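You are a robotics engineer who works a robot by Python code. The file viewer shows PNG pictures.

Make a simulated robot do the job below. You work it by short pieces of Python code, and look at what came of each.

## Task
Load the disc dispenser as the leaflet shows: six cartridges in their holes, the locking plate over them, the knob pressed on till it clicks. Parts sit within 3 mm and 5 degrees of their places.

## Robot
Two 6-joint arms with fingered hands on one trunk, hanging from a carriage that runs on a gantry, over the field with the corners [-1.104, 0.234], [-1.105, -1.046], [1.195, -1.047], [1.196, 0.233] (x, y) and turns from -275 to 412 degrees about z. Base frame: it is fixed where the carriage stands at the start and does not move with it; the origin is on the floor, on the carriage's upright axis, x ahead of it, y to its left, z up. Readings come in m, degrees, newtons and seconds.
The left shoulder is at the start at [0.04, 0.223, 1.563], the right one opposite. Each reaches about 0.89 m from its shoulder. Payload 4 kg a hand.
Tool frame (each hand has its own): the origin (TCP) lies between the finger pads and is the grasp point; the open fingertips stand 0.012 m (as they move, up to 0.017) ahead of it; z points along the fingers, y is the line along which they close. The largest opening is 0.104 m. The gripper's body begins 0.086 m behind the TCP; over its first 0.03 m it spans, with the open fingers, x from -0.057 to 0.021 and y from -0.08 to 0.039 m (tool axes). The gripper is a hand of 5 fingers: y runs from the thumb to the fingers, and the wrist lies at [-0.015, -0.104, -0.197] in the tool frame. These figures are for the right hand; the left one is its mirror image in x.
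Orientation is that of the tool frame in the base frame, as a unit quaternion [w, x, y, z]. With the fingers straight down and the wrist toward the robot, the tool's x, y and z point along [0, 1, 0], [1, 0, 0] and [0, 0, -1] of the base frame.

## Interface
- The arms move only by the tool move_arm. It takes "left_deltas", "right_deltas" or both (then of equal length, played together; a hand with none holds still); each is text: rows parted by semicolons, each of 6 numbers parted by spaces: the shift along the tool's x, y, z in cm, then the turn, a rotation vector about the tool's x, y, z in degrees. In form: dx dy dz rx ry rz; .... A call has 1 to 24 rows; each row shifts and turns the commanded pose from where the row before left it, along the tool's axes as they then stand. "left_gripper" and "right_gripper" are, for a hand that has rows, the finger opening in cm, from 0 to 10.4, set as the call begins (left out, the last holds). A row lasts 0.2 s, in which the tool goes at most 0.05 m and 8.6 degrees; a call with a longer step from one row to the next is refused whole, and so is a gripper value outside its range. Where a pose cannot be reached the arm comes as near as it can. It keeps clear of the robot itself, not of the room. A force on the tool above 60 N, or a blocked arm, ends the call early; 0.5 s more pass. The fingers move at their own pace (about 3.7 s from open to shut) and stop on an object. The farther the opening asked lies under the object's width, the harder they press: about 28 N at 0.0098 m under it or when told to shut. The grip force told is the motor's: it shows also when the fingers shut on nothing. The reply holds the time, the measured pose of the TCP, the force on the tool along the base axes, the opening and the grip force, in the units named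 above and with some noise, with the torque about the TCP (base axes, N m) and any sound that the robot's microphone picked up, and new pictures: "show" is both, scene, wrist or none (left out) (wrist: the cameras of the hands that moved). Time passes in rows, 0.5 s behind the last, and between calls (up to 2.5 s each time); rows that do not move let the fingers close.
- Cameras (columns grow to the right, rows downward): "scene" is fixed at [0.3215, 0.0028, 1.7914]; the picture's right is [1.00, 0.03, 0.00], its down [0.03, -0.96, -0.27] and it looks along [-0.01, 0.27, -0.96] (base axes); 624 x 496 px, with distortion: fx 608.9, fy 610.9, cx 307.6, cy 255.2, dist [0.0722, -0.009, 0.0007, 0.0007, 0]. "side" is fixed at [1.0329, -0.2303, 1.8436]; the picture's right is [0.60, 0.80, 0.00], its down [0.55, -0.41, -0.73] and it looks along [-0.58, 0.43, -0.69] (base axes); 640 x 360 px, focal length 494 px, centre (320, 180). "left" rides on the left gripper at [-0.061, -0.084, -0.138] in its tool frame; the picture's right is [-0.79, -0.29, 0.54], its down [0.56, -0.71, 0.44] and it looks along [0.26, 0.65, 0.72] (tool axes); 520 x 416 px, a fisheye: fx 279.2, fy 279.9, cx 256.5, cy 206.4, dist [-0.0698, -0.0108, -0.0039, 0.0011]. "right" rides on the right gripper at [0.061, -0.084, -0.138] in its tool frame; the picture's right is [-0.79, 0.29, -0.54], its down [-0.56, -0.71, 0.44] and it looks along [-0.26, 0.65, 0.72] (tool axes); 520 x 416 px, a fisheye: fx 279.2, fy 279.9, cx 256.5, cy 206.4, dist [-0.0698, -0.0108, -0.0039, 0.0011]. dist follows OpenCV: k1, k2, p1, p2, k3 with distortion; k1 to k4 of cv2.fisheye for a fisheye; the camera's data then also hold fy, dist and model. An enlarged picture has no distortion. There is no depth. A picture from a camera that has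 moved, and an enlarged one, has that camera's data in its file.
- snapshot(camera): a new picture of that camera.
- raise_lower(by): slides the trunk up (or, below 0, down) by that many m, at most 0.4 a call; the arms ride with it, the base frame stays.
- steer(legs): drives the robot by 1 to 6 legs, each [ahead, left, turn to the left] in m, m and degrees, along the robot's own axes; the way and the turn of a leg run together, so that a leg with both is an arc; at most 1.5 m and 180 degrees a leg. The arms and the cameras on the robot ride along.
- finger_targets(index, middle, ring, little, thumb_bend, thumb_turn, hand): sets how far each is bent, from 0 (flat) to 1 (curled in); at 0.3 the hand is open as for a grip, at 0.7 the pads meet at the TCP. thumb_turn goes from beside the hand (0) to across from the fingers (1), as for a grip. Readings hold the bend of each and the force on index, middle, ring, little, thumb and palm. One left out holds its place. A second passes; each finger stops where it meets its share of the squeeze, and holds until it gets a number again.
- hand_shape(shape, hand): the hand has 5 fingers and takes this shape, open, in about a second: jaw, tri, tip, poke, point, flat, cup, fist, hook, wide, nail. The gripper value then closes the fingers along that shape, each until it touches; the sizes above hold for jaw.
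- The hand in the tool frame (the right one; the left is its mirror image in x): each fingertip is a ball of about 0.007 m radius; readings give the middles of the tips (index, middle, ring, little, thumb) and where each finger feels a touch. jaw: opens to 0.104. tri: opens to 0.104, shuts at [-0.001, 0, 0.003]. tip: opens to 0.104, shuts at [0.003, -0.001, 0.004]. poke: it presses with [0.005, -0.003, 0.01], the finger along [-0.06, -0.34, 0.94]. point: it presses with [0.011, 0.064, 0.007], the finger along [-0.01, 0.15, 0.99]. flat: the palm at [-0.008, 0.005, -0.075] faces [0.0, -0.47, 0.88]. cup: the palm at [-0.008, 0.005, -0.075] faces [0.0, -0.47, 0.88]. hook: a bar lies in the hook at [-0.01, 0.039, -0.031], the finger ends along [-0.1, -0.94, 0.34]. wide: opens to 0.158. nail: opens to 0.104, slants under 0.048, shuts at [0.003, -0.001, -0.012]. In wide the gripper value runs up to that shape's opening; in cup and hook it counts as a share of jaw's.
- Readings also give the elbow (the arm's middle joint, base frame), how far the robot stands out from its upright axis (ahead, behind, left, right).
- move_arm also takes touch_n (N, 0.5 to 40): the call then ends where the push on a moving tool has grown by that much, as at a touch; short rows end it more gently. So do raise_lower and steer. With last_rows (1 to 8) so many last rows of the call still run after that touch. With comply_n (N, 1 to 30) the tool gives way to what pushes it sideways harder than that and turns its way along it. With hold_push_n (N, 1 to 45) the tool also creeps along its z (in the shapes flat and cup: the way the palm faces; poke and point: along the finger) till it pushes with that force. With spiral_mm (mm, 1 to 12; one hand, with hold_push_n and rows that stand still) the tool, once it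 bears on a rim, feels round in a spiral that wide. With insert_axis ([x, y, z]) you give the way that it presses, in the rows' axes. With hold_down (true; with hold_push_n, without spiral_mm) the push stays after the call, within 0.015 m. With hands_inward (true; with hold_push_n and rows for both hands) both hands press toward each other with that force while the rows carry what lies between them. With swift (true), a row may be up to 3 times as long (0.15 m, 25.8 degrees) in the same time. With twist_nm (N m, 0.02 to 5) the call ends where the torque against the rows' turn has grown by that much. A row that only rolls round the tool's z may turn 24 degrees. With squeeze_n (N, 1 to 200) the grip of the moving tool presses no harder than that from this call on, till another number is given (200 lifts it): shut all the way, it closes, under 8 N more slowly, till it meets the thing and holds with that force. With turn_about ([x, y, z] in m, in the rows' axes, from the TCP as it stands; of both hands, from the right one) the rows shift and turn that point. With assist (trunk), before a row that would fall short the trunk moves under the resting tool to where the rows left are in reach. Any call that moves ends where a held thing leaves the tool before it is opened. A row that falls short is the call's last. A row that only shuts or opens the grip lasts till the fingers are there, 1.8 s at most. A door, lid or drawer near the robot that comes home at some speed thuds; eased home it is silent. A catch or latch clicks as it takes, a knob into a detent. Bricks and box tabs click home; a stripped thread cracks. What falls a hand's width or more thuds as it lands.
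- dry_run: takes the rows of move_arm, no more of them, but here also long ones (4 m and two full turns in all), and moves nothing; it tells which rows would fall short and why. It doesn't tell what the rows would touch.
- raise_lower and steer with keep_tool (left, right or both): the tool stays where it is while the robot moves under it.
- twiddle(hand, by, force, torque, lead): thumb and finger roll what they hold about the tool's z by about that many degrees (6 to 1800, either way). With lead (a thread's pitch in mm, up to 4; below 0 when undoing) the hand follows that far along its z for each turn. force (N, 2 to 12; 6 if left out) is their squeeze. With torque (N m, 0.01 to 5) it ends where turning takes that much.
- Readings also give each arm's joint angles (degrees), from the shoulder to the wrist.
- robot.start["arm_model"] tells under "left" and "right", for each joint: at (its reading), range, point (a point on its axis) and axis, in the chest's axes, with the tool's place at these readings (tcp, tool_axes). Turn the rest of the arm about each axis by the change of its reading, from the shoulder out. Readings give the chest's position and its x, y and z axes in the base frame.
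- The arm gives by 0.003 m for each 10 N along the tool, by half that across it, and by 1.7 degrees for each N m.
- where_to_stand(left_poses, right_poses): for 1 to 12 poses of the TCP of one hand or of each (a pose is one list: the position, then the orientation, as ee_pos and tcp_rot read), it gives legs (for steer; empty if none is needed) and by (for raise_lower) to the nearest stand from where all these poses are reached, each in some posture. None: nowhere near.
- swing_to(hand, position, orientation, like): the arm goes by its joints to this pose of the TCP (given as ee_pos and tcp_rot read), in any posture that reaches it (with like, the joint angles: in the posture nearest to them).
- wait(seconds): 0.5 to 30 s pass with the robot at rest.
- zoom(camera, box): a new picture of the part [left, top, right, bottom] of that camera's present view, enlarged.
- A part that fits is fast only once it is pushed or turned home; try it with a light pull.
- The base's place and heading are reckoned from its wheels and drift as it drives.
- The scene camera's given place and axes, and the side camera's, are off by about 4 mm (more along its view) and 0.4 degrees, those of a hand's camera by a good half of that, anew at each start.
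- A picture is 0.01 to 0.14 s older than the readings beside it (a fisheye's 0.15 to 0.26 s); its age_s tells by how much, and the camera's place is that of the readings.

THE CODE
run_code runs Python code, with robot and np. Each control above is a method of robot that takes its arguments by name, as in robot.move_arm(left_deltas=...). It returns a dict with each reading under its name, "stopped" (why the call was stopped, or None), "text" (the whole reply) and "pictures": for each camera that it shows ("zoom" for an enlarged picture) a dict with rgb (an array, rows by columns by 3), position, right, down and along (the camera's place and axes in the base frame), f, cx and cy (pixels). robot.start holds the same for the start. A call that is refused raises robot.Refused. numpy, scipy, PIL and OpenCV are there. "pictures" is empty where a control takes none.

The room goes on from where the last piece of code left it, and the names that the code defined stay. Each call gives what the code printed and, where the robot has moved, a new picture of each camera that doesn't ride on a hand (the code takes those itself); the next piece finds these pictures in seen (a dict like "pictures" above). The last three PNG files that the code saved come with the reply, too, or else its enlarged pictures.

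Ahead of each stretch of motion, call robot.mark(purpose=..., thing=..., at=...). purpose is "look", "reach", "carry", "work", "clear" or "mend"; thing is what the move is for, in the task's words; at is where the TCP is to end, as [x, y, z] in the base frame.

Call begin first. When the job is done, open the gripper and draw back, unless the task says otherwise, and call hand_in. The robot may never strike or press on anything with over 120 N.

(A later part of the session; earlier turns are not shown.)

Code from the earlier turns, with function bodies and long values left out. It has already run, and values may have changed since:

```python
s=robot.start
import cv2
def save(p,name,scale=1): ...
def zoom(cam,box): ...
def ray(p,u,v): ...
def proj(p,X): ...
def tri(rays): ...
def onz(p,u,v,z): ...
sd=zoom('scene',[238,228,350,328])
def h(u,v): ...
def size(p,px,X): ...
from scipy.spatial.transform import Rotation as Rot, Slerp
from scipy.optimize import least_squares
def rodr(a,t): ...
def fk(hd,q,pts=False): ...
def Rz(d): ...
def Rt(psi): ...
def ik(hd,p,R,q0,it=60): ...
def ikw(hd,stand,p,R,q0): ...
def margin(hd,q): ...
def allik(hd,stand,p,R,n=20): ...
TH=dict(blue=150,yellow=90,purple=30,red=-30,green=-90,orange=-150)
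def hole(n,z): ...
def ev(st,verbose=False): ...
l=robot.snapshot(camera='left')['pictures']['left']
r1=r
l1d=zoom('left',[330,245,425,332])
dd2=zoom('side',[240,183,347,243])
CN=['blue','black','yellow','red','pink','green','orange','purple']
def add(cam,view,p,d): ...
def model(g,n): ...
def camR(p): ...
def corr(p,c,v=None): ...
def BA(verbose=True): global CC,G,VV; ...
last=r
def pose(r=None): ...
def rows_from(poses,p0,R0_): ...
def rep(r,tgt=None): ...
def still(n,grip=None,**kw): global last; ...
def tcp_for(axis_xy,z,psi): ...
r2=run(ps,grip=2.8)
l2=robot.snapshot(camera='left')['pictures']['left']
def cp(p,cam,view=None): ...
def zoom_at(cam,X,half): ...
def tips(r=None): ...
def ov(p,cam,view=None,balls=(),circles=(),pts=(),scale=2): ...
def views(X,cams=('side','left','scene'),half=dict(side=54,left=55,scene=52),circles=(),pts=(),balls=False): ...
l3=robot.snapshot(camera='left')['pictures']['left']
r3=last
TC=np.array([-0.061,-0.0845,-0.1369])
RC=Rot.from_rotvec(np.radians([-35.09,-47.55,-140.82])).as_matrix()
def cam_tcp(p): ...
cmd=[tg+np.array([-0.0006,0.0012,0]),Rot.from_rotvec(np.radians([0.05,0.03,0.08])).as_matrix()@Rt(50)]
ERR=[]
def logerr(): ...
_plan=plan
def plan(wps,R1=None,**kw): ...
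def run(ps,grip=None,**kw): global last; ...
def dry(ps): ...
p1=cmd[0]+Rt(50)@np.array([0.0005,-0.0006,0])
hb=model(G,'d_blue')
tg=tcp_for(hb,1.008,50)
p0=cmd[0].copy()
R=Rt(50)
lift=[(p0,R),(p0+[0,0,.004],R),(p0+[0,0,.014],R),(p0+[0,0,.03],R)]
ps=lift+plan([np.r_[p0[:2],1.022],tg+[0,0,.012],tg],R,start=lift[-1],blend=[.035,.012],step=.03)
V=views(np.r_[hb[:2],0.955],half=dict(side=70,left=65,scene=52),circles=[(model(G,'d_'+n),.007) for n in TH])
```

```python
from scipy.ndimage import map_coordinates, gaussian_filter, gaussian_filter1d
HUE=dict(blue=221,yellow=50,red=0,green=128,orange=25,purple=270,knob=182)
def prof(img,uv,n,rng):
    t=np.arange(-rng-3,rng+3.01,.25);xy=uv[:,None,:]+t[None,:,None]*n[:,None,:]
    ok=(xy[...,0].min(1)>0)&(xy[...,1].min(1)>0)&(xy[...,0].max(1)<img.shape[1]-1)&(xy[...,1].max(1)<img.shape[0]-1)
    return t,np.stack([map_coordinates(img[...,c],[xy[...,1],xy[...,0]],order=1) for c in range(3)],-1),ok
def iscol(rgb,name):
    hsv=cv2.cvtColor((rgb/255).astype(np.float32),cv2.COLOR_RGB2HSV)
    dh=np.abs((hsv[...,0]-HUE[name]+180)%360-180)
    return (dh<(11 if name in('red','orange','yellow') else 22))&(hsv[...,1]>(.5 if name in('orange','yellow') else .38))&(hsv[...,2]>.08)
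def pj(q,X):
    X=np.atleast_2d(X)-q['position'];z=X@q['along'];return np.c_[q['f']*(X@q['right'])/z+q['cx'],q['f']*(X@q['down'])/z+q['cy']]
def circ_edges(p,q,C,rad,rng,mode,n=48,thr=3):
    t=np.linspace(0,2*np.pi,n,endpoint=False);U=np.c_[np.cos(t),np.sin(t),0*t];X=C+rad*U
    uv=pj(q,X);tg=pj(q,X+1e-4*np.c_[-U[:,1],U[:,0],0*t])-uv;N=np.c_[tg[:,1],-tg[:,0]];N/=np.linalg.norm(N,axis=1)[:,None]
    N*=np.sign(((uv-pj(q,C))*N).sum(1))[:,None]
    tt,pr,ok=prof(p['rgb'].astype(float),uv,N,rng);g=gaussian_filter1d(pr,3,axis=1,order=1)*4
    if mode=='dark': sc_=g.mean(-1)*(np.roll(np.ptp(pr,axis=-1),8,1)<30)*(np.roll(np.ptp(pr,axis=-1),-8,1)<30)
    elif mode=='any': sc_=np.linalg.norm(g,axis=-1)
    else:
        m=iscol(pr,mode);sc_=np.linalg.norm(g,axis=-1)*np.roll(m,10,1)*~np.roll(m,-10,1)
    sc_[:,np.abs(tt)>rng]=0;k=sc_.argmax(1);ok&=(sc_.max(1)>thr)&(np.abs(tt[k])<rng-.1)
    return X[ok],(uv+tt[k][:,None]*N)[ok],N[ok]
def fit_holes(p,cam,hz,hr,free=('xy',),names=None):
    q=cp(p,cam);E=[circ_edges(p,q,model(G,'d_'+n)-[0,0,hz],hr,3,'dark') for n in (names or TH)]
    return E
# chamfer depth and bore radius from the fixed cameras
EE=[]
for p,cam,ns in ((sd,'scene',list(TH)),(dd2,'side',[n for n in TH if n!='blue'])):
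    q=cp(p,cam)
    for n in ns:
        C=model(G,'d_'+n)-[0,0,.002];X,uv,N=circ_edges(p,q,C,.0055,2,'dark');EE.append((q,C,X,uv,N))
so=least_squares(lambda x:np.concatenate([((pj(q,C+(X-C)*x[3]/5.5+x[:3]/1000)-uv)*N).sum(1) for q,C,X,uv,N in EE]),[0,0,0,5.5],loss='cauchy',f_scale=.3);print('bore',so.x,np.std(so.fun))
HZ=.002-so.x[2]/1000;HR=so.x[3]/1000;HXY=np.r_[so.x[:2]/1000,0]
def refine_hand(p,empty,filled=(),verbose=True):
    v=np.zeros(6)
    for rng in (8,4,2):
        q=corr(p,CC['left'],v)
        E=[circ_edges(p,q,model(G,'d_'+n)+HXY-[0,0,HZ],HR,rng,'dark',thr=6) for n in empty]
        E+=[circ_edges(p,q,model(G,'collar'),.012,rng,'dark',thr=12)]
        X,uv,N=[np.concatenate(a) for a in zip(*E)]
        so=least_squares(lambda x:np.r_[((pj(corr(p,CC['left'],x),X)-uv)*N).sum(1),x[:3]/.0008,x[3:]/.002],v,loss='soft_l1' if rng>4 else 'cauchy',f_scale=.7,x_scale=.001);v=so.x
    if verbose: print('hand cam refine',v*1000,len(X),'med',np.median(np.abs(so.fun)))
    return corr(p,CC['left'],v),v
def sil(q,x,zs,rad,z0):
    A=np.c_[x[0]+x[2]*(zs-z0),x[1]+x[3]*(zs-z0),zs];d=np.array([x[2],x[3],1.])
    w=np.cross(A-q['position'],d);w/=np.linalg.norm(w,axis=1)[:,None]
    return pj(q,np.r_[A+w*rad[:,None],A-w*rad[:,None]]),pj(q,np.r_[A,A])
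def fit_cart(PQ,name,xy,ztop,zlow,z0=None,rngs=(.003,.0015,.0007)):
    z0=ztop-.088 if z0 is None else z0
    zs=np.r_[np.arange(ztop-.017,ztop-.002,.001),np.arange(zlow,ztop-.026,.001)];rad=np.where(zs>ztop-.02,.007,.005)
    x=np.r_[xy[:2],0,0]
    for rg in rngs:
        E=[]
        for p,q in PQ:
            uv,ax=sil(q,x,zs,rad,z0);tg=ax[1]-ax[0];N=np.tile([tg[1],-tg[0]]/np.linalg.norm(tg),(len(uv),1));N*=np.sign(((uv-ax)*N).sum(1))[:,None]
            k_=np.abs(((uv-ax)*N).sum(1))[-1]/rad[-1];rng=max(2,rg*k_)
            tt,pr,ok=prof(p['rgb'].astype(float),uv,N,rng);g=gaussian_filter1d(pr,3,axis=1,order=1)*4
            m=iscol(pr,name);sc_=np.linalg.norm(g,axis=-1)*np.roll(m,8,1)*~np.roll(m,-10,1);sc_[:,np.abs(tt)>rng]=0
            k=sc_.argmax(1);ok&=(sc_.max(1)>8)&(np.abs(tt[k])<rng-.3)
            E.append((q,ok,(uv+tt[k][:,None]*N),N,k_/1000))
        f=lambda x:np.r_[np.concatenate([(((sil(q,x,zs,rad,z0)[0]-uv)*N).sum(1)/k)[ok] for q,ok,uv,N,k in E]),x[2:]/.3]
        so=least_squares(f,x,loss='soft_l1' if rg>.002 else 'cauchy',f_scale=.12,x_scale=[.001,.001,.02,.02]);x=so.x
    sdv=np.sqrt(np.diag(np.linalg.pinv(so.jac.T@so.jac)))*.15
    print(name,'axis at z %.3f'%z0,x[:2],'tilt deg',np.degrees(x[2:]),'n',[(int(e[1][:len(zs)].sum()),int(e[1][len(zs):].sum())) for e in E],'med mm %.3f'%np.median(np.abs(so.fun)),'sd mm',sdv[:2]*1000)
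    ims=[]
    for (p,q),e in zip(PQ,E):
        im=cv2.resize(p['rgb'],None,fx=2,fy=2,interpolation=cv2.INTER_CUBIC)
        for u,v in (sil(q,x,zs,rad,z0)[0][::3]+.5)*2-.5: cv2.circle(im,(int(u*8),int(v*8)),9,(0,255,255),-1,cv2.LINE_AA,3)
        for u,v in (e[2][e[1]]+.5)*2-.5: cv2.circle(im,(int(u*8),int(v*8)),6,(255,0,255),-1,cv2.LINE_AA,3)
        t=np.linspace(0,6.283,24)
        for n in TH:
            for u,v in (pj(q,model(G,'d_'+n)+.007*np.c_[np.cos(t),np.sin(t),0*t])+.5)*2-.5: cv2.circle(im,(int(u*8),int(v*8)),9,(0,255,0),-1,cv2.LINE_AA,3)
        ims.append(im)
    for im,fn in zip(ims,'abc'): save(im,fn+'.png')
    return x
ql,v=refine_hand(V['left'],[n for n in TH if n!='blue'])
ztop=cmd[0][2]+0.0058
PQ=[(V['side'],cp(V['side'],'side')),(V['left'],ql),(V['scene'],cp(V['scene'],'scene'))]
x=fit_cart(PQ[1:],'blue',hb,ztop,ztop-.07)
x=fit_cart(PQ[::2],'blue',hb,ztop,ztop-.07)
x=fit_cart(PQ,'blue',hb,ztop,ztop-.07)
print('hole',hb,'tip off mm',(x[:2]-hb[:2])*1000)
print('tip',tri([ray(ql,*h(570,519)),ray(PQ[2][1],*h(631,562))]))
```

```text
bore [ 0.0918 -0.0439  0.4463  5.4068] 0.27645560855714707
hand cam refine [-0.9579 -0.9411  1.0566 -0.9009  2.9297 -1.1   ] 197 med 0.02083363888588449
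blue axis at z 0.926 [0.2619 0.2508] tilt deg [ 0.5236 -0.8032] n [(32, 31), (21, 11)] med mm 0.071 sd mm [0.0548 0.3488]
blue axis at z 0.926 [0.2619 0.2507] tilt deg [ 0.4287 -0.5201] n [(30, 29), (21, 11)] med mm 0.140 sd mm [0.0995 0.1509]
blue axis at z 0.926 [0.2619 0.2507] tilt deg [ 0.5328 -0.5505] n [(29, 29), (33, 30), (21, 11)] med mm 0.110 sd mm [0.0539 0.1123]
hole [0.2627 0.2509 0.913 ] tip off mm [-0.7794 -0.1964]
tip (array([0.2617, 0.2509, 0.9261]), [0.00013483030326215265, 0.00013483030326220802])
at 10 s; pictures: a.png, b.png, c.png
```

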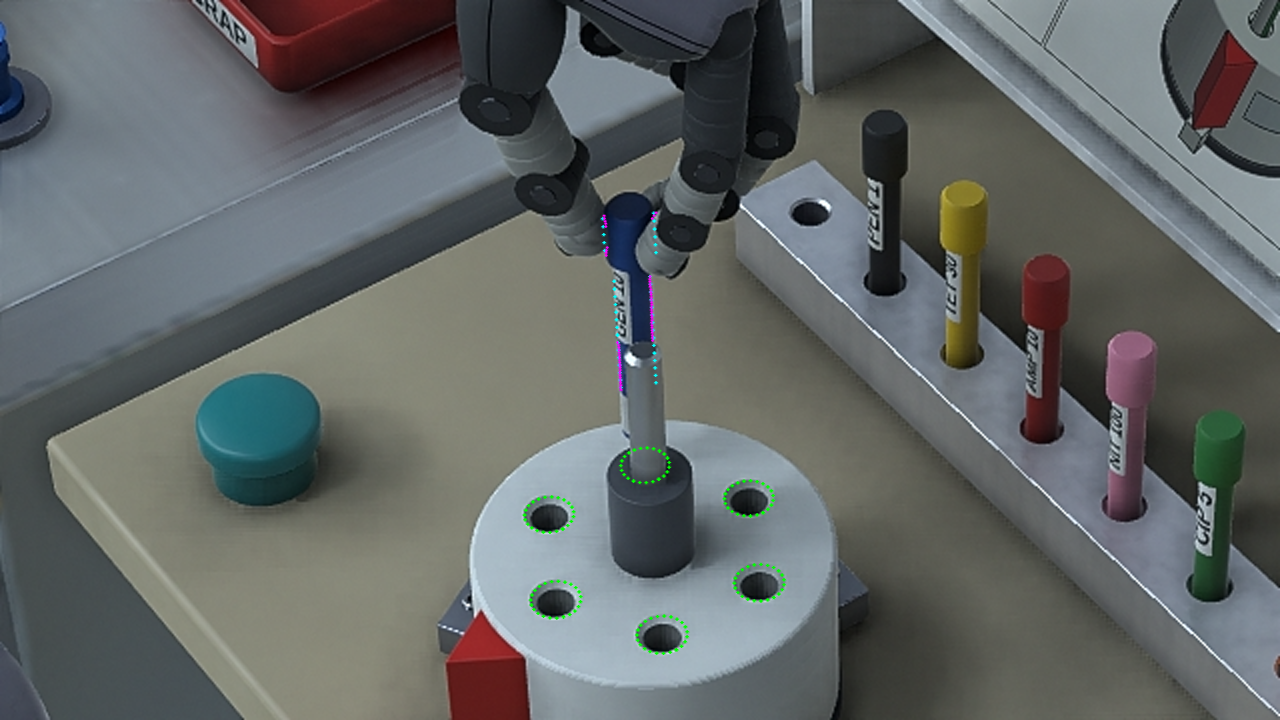

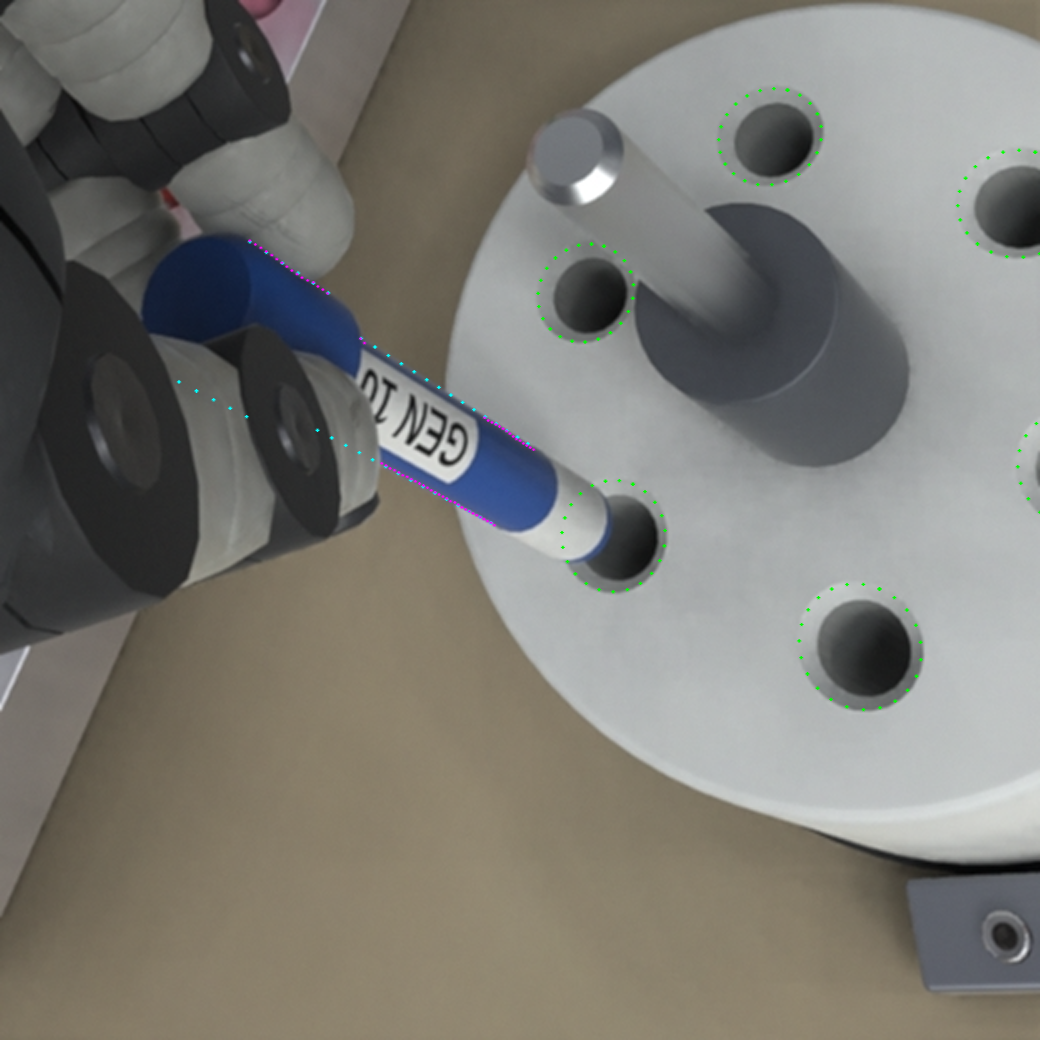

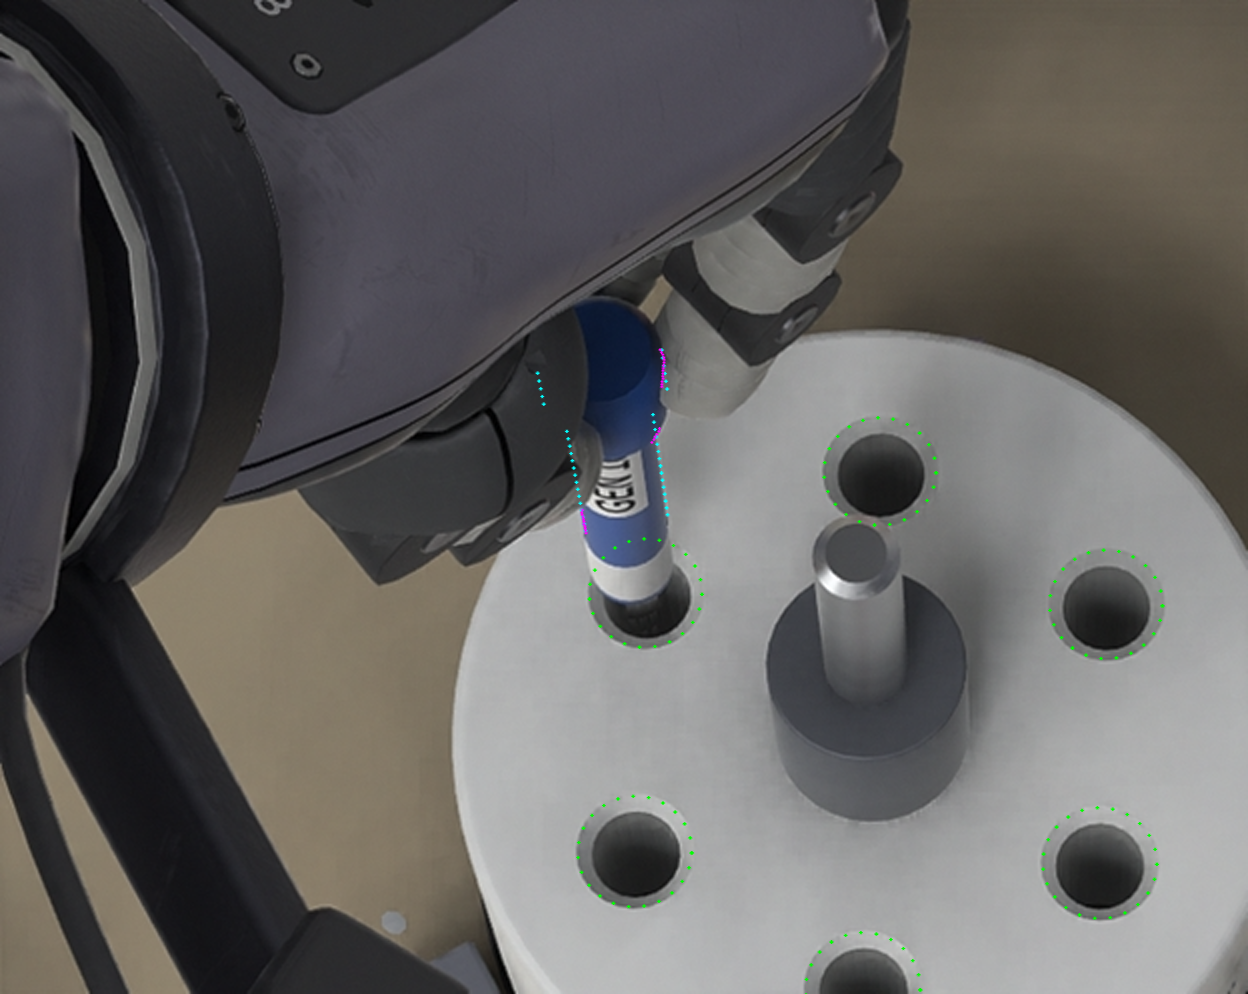

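```python
q=cp(l1d,'left',1)
for n,pts in (('orange',[(575,574),(583,561),(597,555),(612,558)]),('blue',[(406,663),(410,647),(425,637)])):
    c=model(G,'d_'+n)
    for dz in (.035,.04,.043,.046,.05,.055):
        print(n,dz,[round(1000*np.linalg.norm((onz(q,*h(*uv),c[2]-dz)-c)[:2]),2) for uv in pts])
```

```text
orange 0.035 [np.float64(4.45), np.float64(3.98), np.float64(3.86), np.float64(3.79)]
orange 0.04 [np.float64(5.08), np.float64(4.83), np.float64(4.66), np.float64(4.3)]
orange 0.043 [np.float64(5.48), np.float64(5.34), np.float64(5.14), np.float64(4.65)]
orange 0.046 [np.float64(5.91), np.float64(5.85), np.float64(5.64), np.float64(5.03)]
orange 0.05 [np.float64(6.49), np.float64(6.53), np.float64(6.3), np.float64(5.56)]
orange 0.055 [np.float64(7.24), np.float64(7.39), np.float64(7.13), np.float64(6.27)]
blue 0.035 [np.float64(4.18), np.float64(3.95), np.float64(4.13)]
blue 0.04 [np.float64(5.03), np.float64(4.94), np.float64(4.83)]
blue 0.043 [np.float64(5.56), np.float64(5.54), np.float64(5.3)]
blue 0.046 [np.float64(6.1), np.float64(6.14), np.float64(5.78)]
blue 0.05 [np.float64(6.84), np.float64(6.94), np.float64(6.46)]
blue 0.055 [np.float64(7.77), np.float64(7.94), np.float64(7.34)]
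at 10 s; pictures: none, as the robot has not moved
```

```python
def insert(name,x,z0,zend=0.9505,zslow=0.957,touch=4):
    hb=model(G,'d_'+name)+HXY;p0,Ra=cmd[0].copy(),cmd[1].copy()
    d=np.array([x[2],x[3],1.]);d/=np.linalg.norm(d);rv=np.cross(d,[0,0,1.]);tip=np.r_[x[:2],z0]
    dR=Rot.from_rotvec(rv).as_matrix();xy=(np.r_[hb[:2],z0]+dR@(p0-tip))[:2]
    n=int(np.ceil((p0[2]-zslow)/.005));zs=np.r_[np.linspace(p0[2],zslow,n+1)[1:],np.linspace(zslow,zend,5)[1:]]
    ps=[]
    for i,z in enumerate(zs):
        t=min(1,(i+1)/1.5);ps.append((np.r_[p0[:2]+(xy-p0[:2])*t,z],Rot.from_rotvec(rv*t).as_matrix()@Ra))
    robot.mark(purpose='carry',thing=name+' cartridge',at=[float(v) for v in np.r_[xy,0.9525]])
    print('shift mm',(xy-p0[:2])*1000)
    return run(ps,touch_n=touch)
insert('blue',x,ztop-.088);print(last['left_fingertips'],last['left_torque'])
V=views(np.r_[hb[:2],0.955],half=dict(side=70,left=65,scene=52),circles=[(np.r_[hb[:2],.958],.006)])
```

```text
shift mm [0.1068 0.9424]
t 13.7 stop None pos [0.2618 0.2493 0.9517] psi 49.76 z [ 0.0097 -0.0142] F [-0.4, 0.7, 0.4] w 0.002 g 7.7 ff [7.0, 2.9, 0.0, 0.0, 9.0, 0.0]
   > left_touch: [[-0.005, 0.0061, 0.0045], [0.0057, 0.0058, 0.003], -, -, [0.0005, -0.0062, 0.0034]]
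   > left joints allow a turn about the tool's z of: [200.0, -110.0]
   vs cmd: ee [-1.12 -1.1   1.2  -0.26 -0.03 -0.24] cam [-2.06  0.42  2.38 -0.34  0.03 -0.15]
[[-0.0064, 0.0101, 0.0056], [0.0095, 0.0082, 0.0033], [0.0265, -0.0052, -0.0668], [0.043, -0.0067, -0.0713], [0.0, -0.0121, 0.0044]] [0.02, -0.02, -0.01]
at 14 s; pictures: scene, side, a.png, b.png, c.png
```

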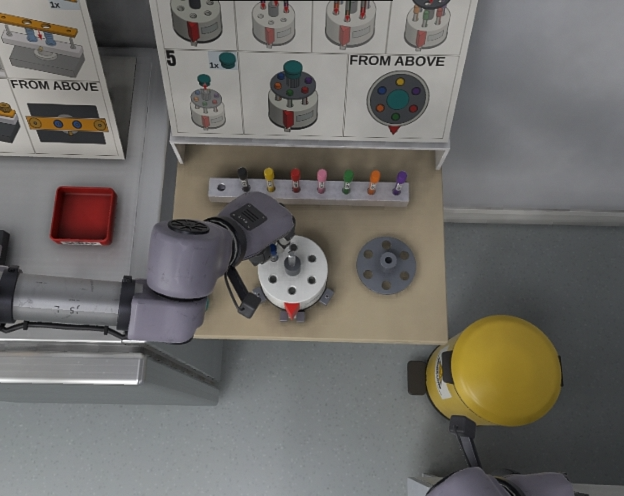

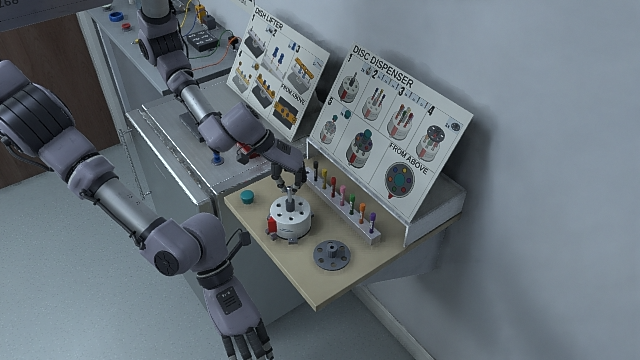

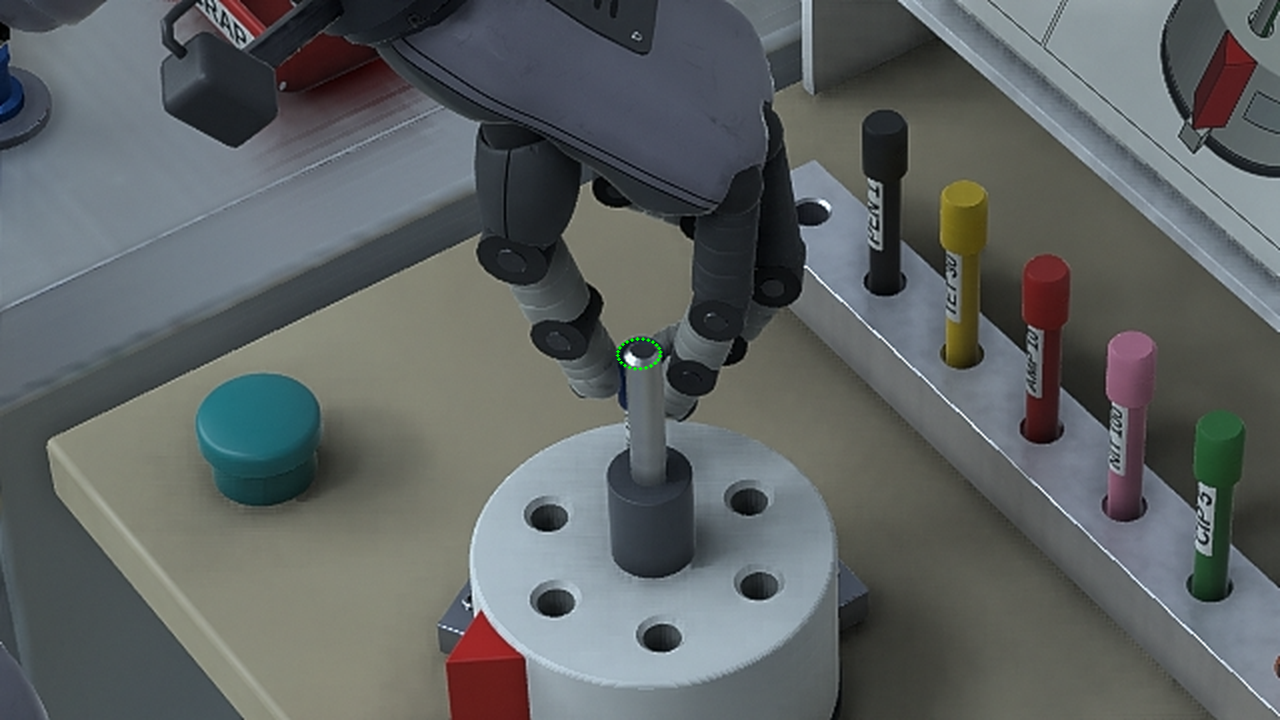

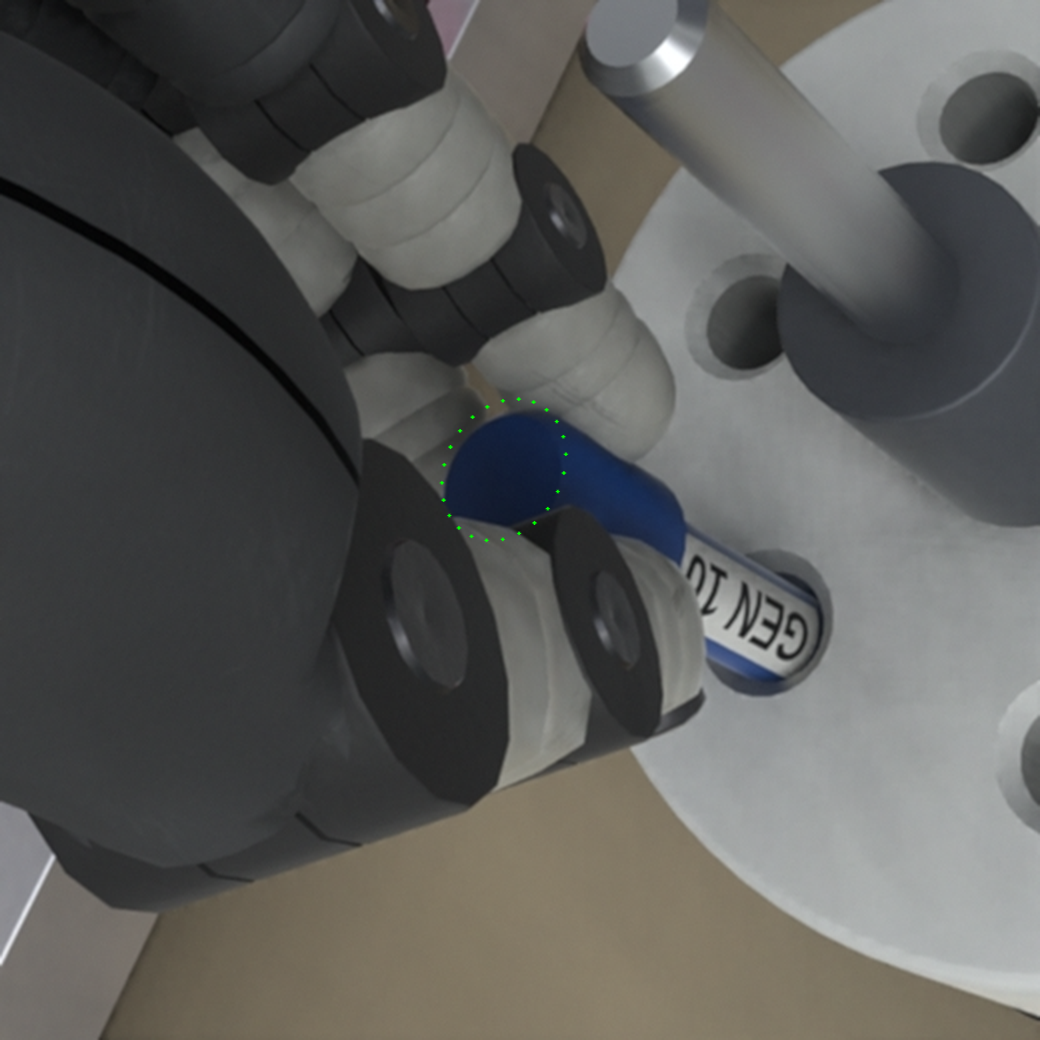

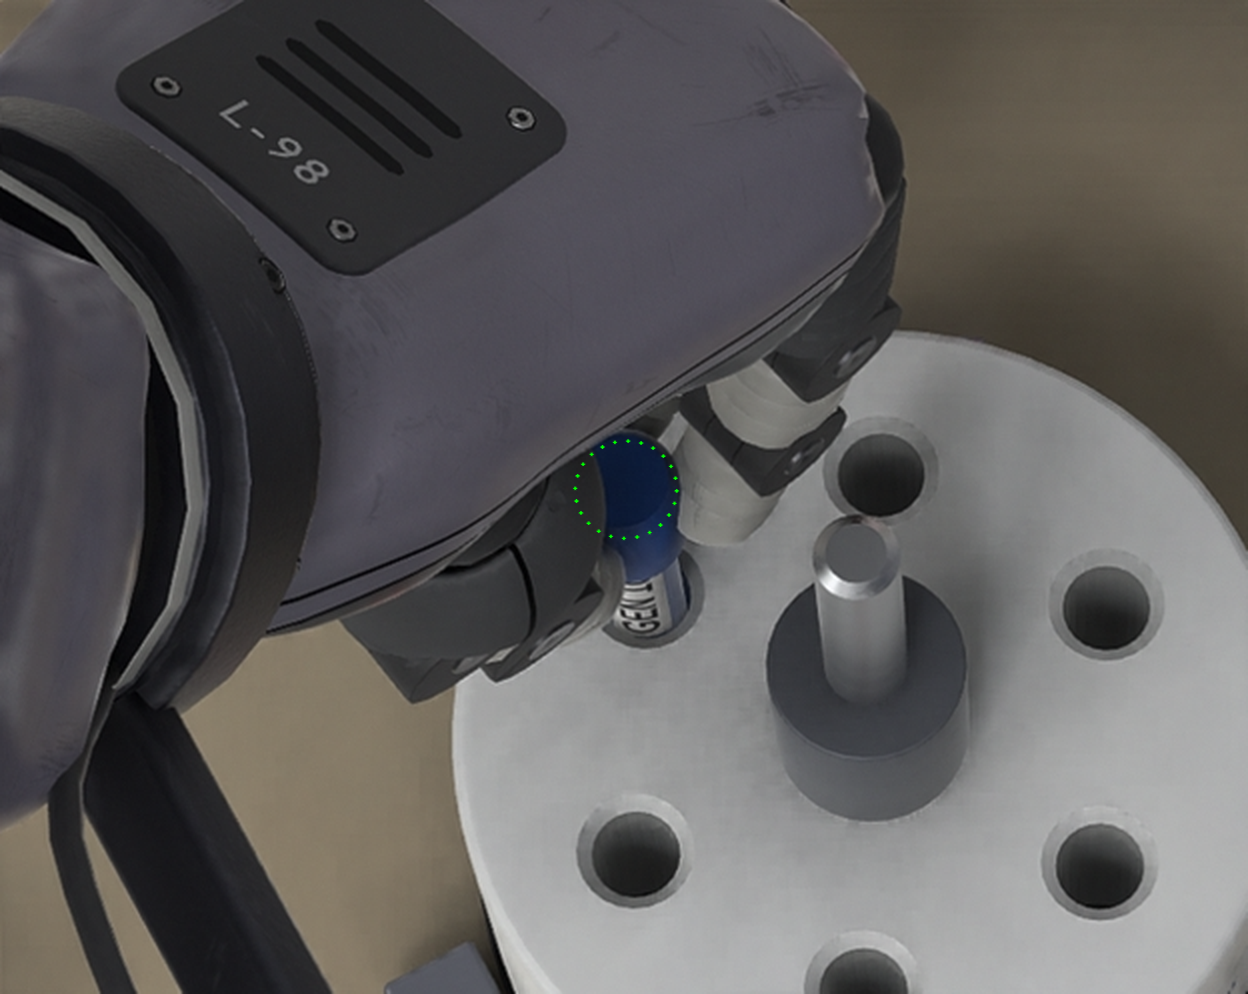

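```python
def vis_tcp(q):
    R=camR(q)@Rot.from_rotvec(CC['left'][3:]).as_matrix().T;pos=np.array(q['position'])-R@CC['left'][:3];Rt_=R@RC.T
    return pos-Rt_@TC,Rt_
pv,Rv=vis_tcp(ql);zc=ztop-.01;capX=np.r_[x[:2]+x[2:]*(zc-(ztop-.088)),zc]
print('hover vis tcp',pv,'cap in tool',Rv.T@(capX-pv),'rot',np.degrees(Rot.from_matrix(Rv@Rt(50).T).as_rotvec()))
e=(ERR[-1]+ERR[-2])/2;cmd[0]=cmd[0]+e[:3]/1000*.7;cmd[1]=Rot.from_rotvec(np.radians(e[3:])*.7).as_matrix()@cmd[1]
robot.mark(purpose='clear',thing='blue cartridge',at=[float(v) for v in cmd[0]+[0,0,.03]])
still(1,grip=2.2)
cy=model(G,'yellow');psi=0
robot.mark(purpose='reach',thing='yellow cartridge',at=list(tcp_for(cy,0.938,psi)))
p0=cmd[0].copy()
ps=plan([np.r_[p0[:2],1.0],tcp_for(cy,1.0,psi),tcp_for(cy,0.962,psi)],Rt(psi),blend=.03,rwin=(.18,.88),step=.028,rstep=8)
print(len(ps),dry(ps))
if last['left_width']>.015:
    run(ps)
    V=views(np.r_[cy[:2],0.925],half=dict(side=70,left=75,scene=52),circles=[(model(G,n),.006) for n in CN[1:]]+[(model(G,'h_'+n),.0068) for n in CN])
    sb=zoom('scene',[241,222,345,305]);save(ov(sb,'scene',circles=[(np.r_[hb[:2],.958],.006)]),'a.png')
```

```text
hover vis tcp [0.2623 0.2496 1.0091] cap in tool [0.     0.0005 0.0053] rot [-0.5525 -0.126  -0.0466]
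t 15.4 stop None pos [0.2618 0.2493 0.9519] psi 49.76 z [ 0.0097 -0.0142] F [-0.1, 0.1, -0.1] w 0.0226 g 0.1 ff [0.0, 0.0, 0.0, 0.0, 0.1, 0.0]
   > left_mean force: [0.15, -0.03, -0.21]
   > right_mean force: [-0.07, 0.08, 0.12]
   > left joints allow a turn about the tool's z of: [200.0, -110.0]
11 every row is in reach
left fingertips at the last pose, as now bent (base frame): [[0.27, 0.367, 0.957], [0.269, 0.384, 0.957], [0.244, 0.4, 1.017], [0.241, 0.416, 1.023], [0.232, 0.374, 0.958]]
t 18.0 stop None pos [0.2496 0.3735 0.9619] psi 0.00 z [0.0028 0.    ] F [-1.0, 0.6, 0.2] w 0.0226 g 0.1 ff [0.0, 0.0, 0.0, 0.1, 0.0, 0.1]
   > left joints allow a turn about the tool's z of: [160.0, -180.0]
   vs cmd: ee [-1.08  0.18 -0.1   0.   -0.16 -0.  ] cam [-0.38  0.78 -0.3   0.09 -0.14  0.1 ]
at 18 s; pictures: scene, side, b.png, c.png, a.png
```

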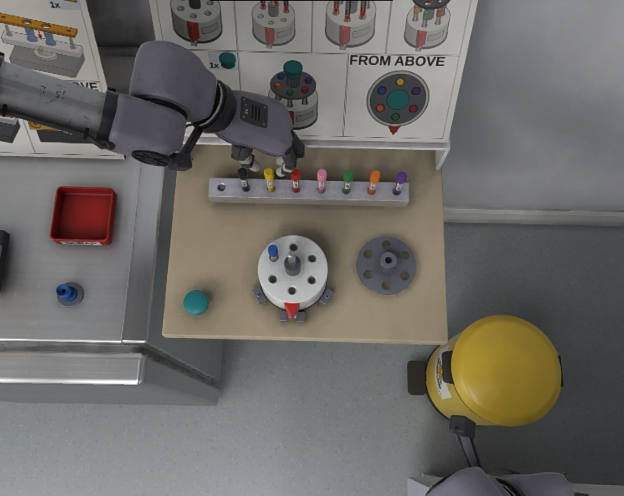

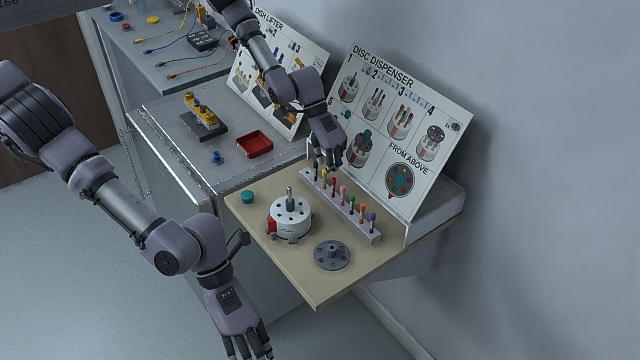

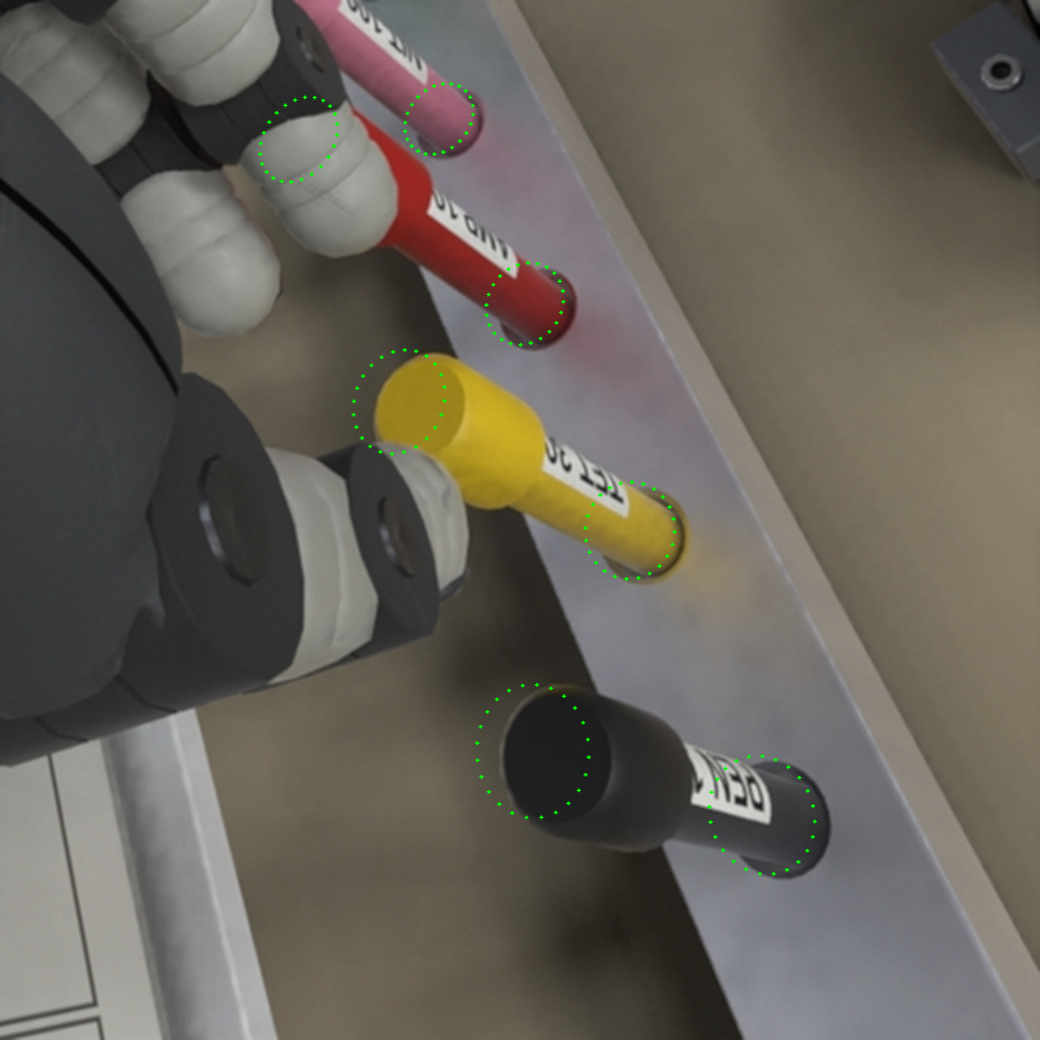

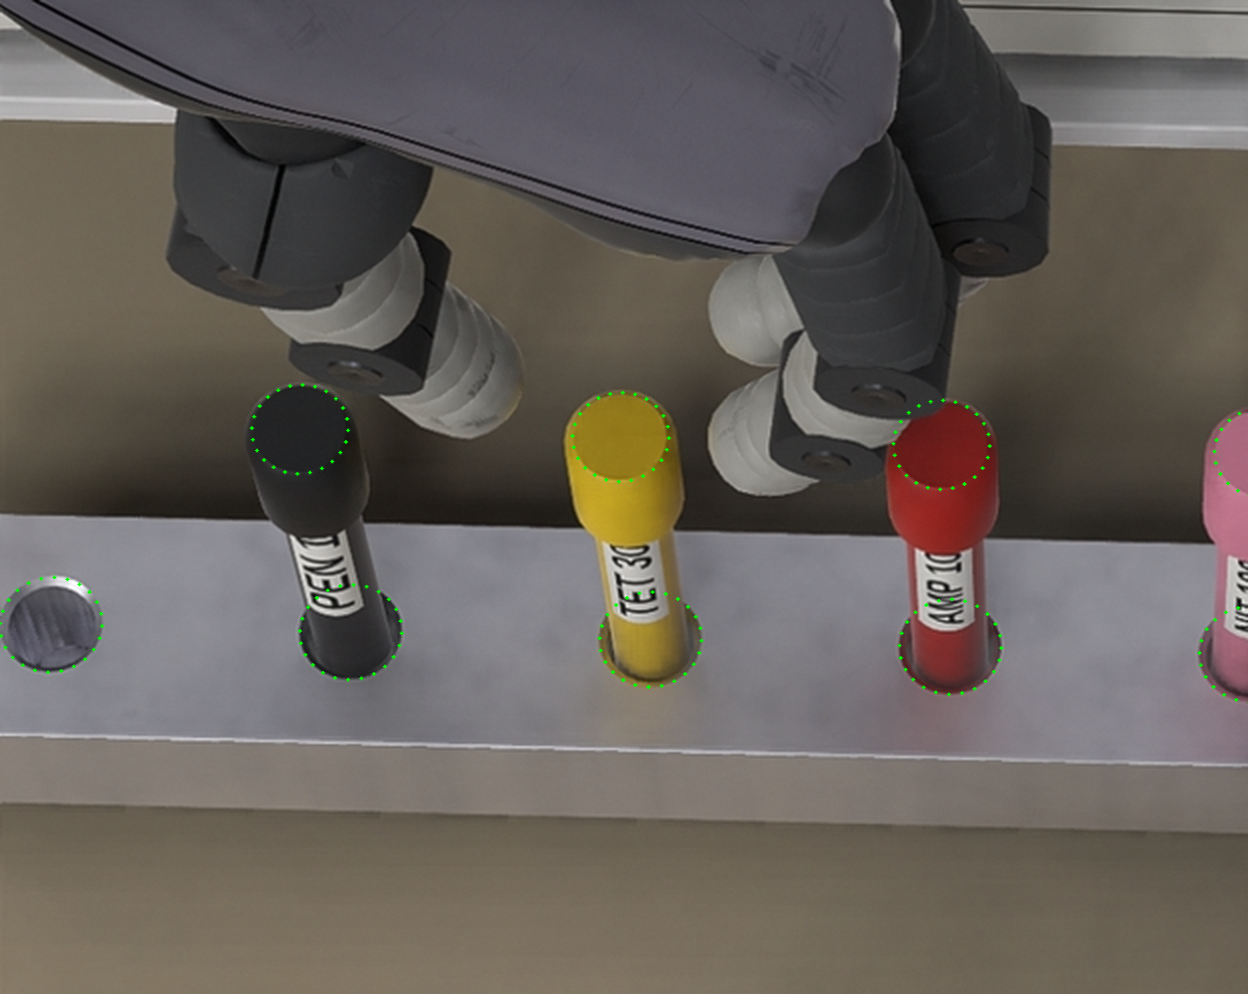

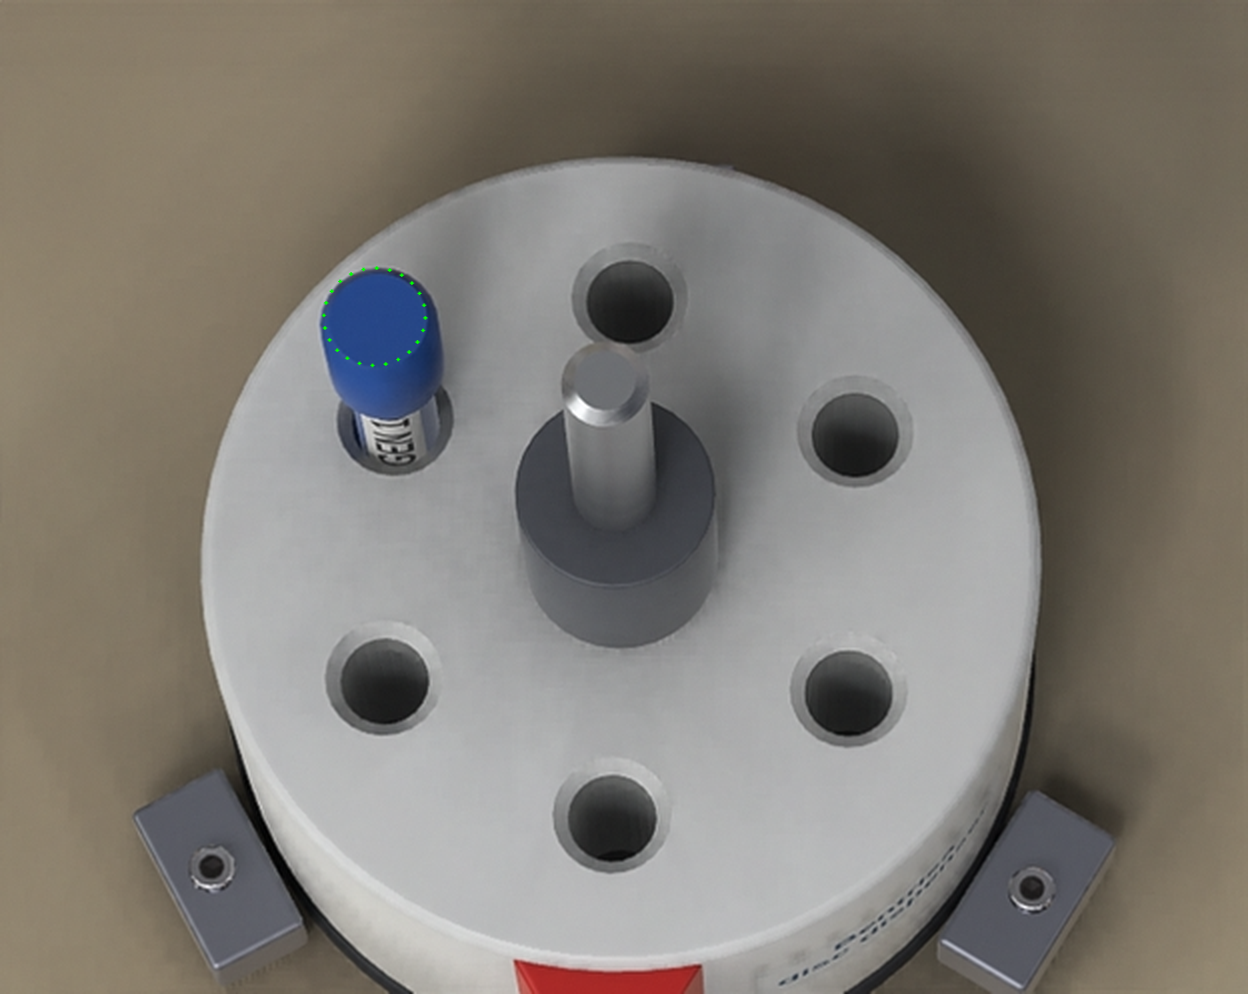

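```python
def pnp(p,d):
    X=np.array([model(G,n) for n in d]);uv=np.array([h(*v) for v in d.values()])
    so=least_squares(lambda x:np.r_[(pj(corr(p,CC['left'],x),X)-uv).ravel()/.6,x[:3]/.002,x[3:]/.003],np.zeros(6),x_scale=.001)
    print('pnp',so.x*1000,'res',np.abs(so.fun[:-6]).max());return corr(p,CC['left'],so.x)
q=pnp(V['left'],dict(yellow=(420,409),black=(557,757),h_yellow=(641,534),h_black=(776,819),h_red=(535,307),h_pink=(447,121)))
pv,Rv=vis_tcp(q);print(pv,(pv-cmd[0])*1000,np.degrees(Rot.from_matrix(Rv@cmd[1].T).as_rotvec()))
HUE['pink']=333
def refine_rack(p,present):
    v=np.zeros(6);img=p['rgb'].astype(float);zt=G['Rz']+G['capz']
    for rng in (16,8,4,2):
        q=corr(p,CC['left'],v);E=[];S=[]
        for n in present:
            if n=='black': continue
            c=model(G,n);E.append(circ_edges(p,q,c-[0,0,.0006],.0065,rng,n,thr=8))
            zs=np.r_[np.arange(zt-.017,zt-.002,.001),np.arange(G['Rz']+.003,zt-.028,.002)];rad=np.where(zs>zt-.02,.007,.005);xx=np.r_[c[:2],0,0]
            uv,ax=sil(q,xx,zs,rad,0);tg=ax[1]-ax[0];N=np.tile([tg[1],-tg[0]]/np.linalg.norm(tg),(len(uv),1));N*=np.sign(((uv-ax)*N).sum(1))[:,None]
            tt,pr,ok=prof(img,uv,N,rng);g=gaussian_filter1d(pr,3,axis=1,order=1)*4
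            m=iscol(pr,n);sc_=np.linalg.norm(g,axis=-1)*np.roll(m,8,1)*~np.roll(m,-10,1);sc_[:,np.abs(tt)>rng]=0
            k=sc_.argmax(1);ok&=(sc_.max(1)>8)&(np.abs(tt[k])<rng-.3);S.append((xx,zs,rad,ok,uv+tt[k][:,None]*N,N))
        if rng<=4:
            for n in CN: E.append(circ_edges(p,q,model(G,'h_'+n),.0068,rng,'any',thr=10))
        X,uv,N=[np.concatenate(a) for a in zip(*E)]
        def f(x):
            q=corr(p,CC['left'],x)
            return np.r_[((pj(q,X)-uv)*N).sum(1),np.concatenate([((sil(q,xx,zs,rad,0)[0]-u)*n).sum(1)[ok] for xx,zs,rad,ok,u,n in S]),np.tile(np.r_[x[:3]/.008,x[3:]/.01],16)]
        so=least_squares(f,v,loss='soft_l1' if rng>4 else 'cauchy',f_scale=.7,x_scale=.001);v=so.x
    print('rack refine',v*1000,len(so.fun),'med',np.median(np.abs(so.fun[:-96])))
    return corr(p,CC['left'],v)
q2=refine_rack(V['left'],CN[1:]);pv2,Rv2=vis_tcp(q2);print(pv2,(pv2-cmd[0])*1000,np.degrees(Rot.from_matrix(Rv2@cmd[1].T).as_rotvec()))
print('cap in tool',Rv.T@(cy-pv),Rv2.T@(cy-pv2))
```

```text
pnp [-3.5617 -1.1983 -0.0233 -1.8062  6.4145 -0.7412] res 1.2369471322805718
[0.2518 0.3759 0.9638] [1.1058 2.5413 1.7922] [-0.1723  0.1397  0.0262]
rack refine [-3.1923 -1.7946 -1.8695 -2.5823  2.9861 -2.1944] 315 med 0.28812376041615784
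[0.2509 0.3752 0.9654] [0.2732 1.9226 3.4169] [-0.0751  0.0437  0.1959]
cap in tool [-0.0015 -0.0001  0.0201] [-0.0009  0.0007  0.0217]
at 18 s; pictures: none, as the robot has not moved
```

```python
OFF=np.array([0.0005,0.0005,0]);ZG=0.9400
def run(ps,grip=None,**kw):
    global last
    rows=rows_from(ps,*cmd);off=pose()[0]-cmd[0]
    if grip is not None: kw['left_gripper']=grip
    last=robot.move_arm(left_deltas=rows,**kw);rep(last);cmd[:]=ps[-1];logerr()
    if last['stopped']:
        cmd[0]=pose()[0]-off;print('   cmd reset',cmd[0])
    return last
def setvis(q,w=1.0):
    pv,Rv=vis_tcp(q);e=Rot.from_matrix(Rv@cmd[1].T).as_rotvec()
    print('vis-cmd',(pv-cmd[0])*1000,np.degrees(e),'vis-ee',(pv-pose()[0])*1000)
    cmd[0]=cmd[0]+(pv-cmd[0])*w;cmd[1]=Rot.from_rotvec(e*.6).as_matrix()@cmd[1]
def grasp(name,psi):
    tg=tcp_for(model(G,name),ZG,psi);R=Rt(psi);p0=cmd[0].copy()
    robot.mark(purpose='reach',thing=name+' cartridge',at=[float(v) for v in tg])
    ps=[(np.r_[p0[:2]+(tg-p0)[:2]*a,p0[2]+(tg-p0)[2]*b],R) for a,b in ((.7,.2),(1,.55),(1,.85),(1,1))]
    r=run(ps,grip=1.6)
    if r['stopped'] or max(r['left_finger forces'])>.8: print('CONTACT');return False
    still(1,grip=0,squeeze_n=8);print(last['left_fingertips']);return True
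setvis(q)
grasp('yellow',0)
V=views(np.r_[cy[:2],0.925],half=dict(side=54,left=75,scene=52),circles=[(model(G,n),.006) for n in CN[1:]])
```

```text
vis-cmd [1.1058 2.5413 1.7922] [-0.1723  0.1397  0.0262] vis-ee [2.1816 2.3601 1.8922]
t 19.2 stop None pos [0.2491 0.3712 0.937 ] psi 0.16 z [0.0014 0.0014] F [0.0, 0.0, 0.1] w 0.0165 g 0.2 ff [0.1, 0.0, 0.0, 0.0, 0.1, 0.0]
   > left joints allow a turn about the tool's z of: [160.0, -180.0]
   vs cmd: ee [-2.08 -2.62 -3.    0.08 -0.08  0.16] cam [-1.08 -4.62 -3.1  -0.   -0.01  0.16]
t 20.5 stop None pos [0.2493 0.3714 0.9374] psi 0.16 z [0.0014 0.0014] F [0.0, -1.0, 0.6] w 0.0046 g 6.1 ff [2.4, 4.0, 0.1, 0.0, 6.1, 0.0]
   > left_mean force: [-0.07, -0.07, 0.11]
   > left_touch: [[-0.0033, 0.0065, 0.0039], [0.0057, 0.0056, 0.004], -, -, [0.002, -0.0059, 0.0025]]
   > right_mean force: [0.1, 0.21, 0.02]
   > left joints allow a turn about the tool's z of: [160.0, -180.0]
[[-0.0056, 0.0104, 0.004], [0.0098, 0.0095, 0.0044], [0.0262, -0.0067, -0.0598], [0.0429, -0.0099, -0.0649], [-0.0004, -0.0112, 0.0038]]
at 21 s; pictures: scene, side, a.png, b.png, c.png
```

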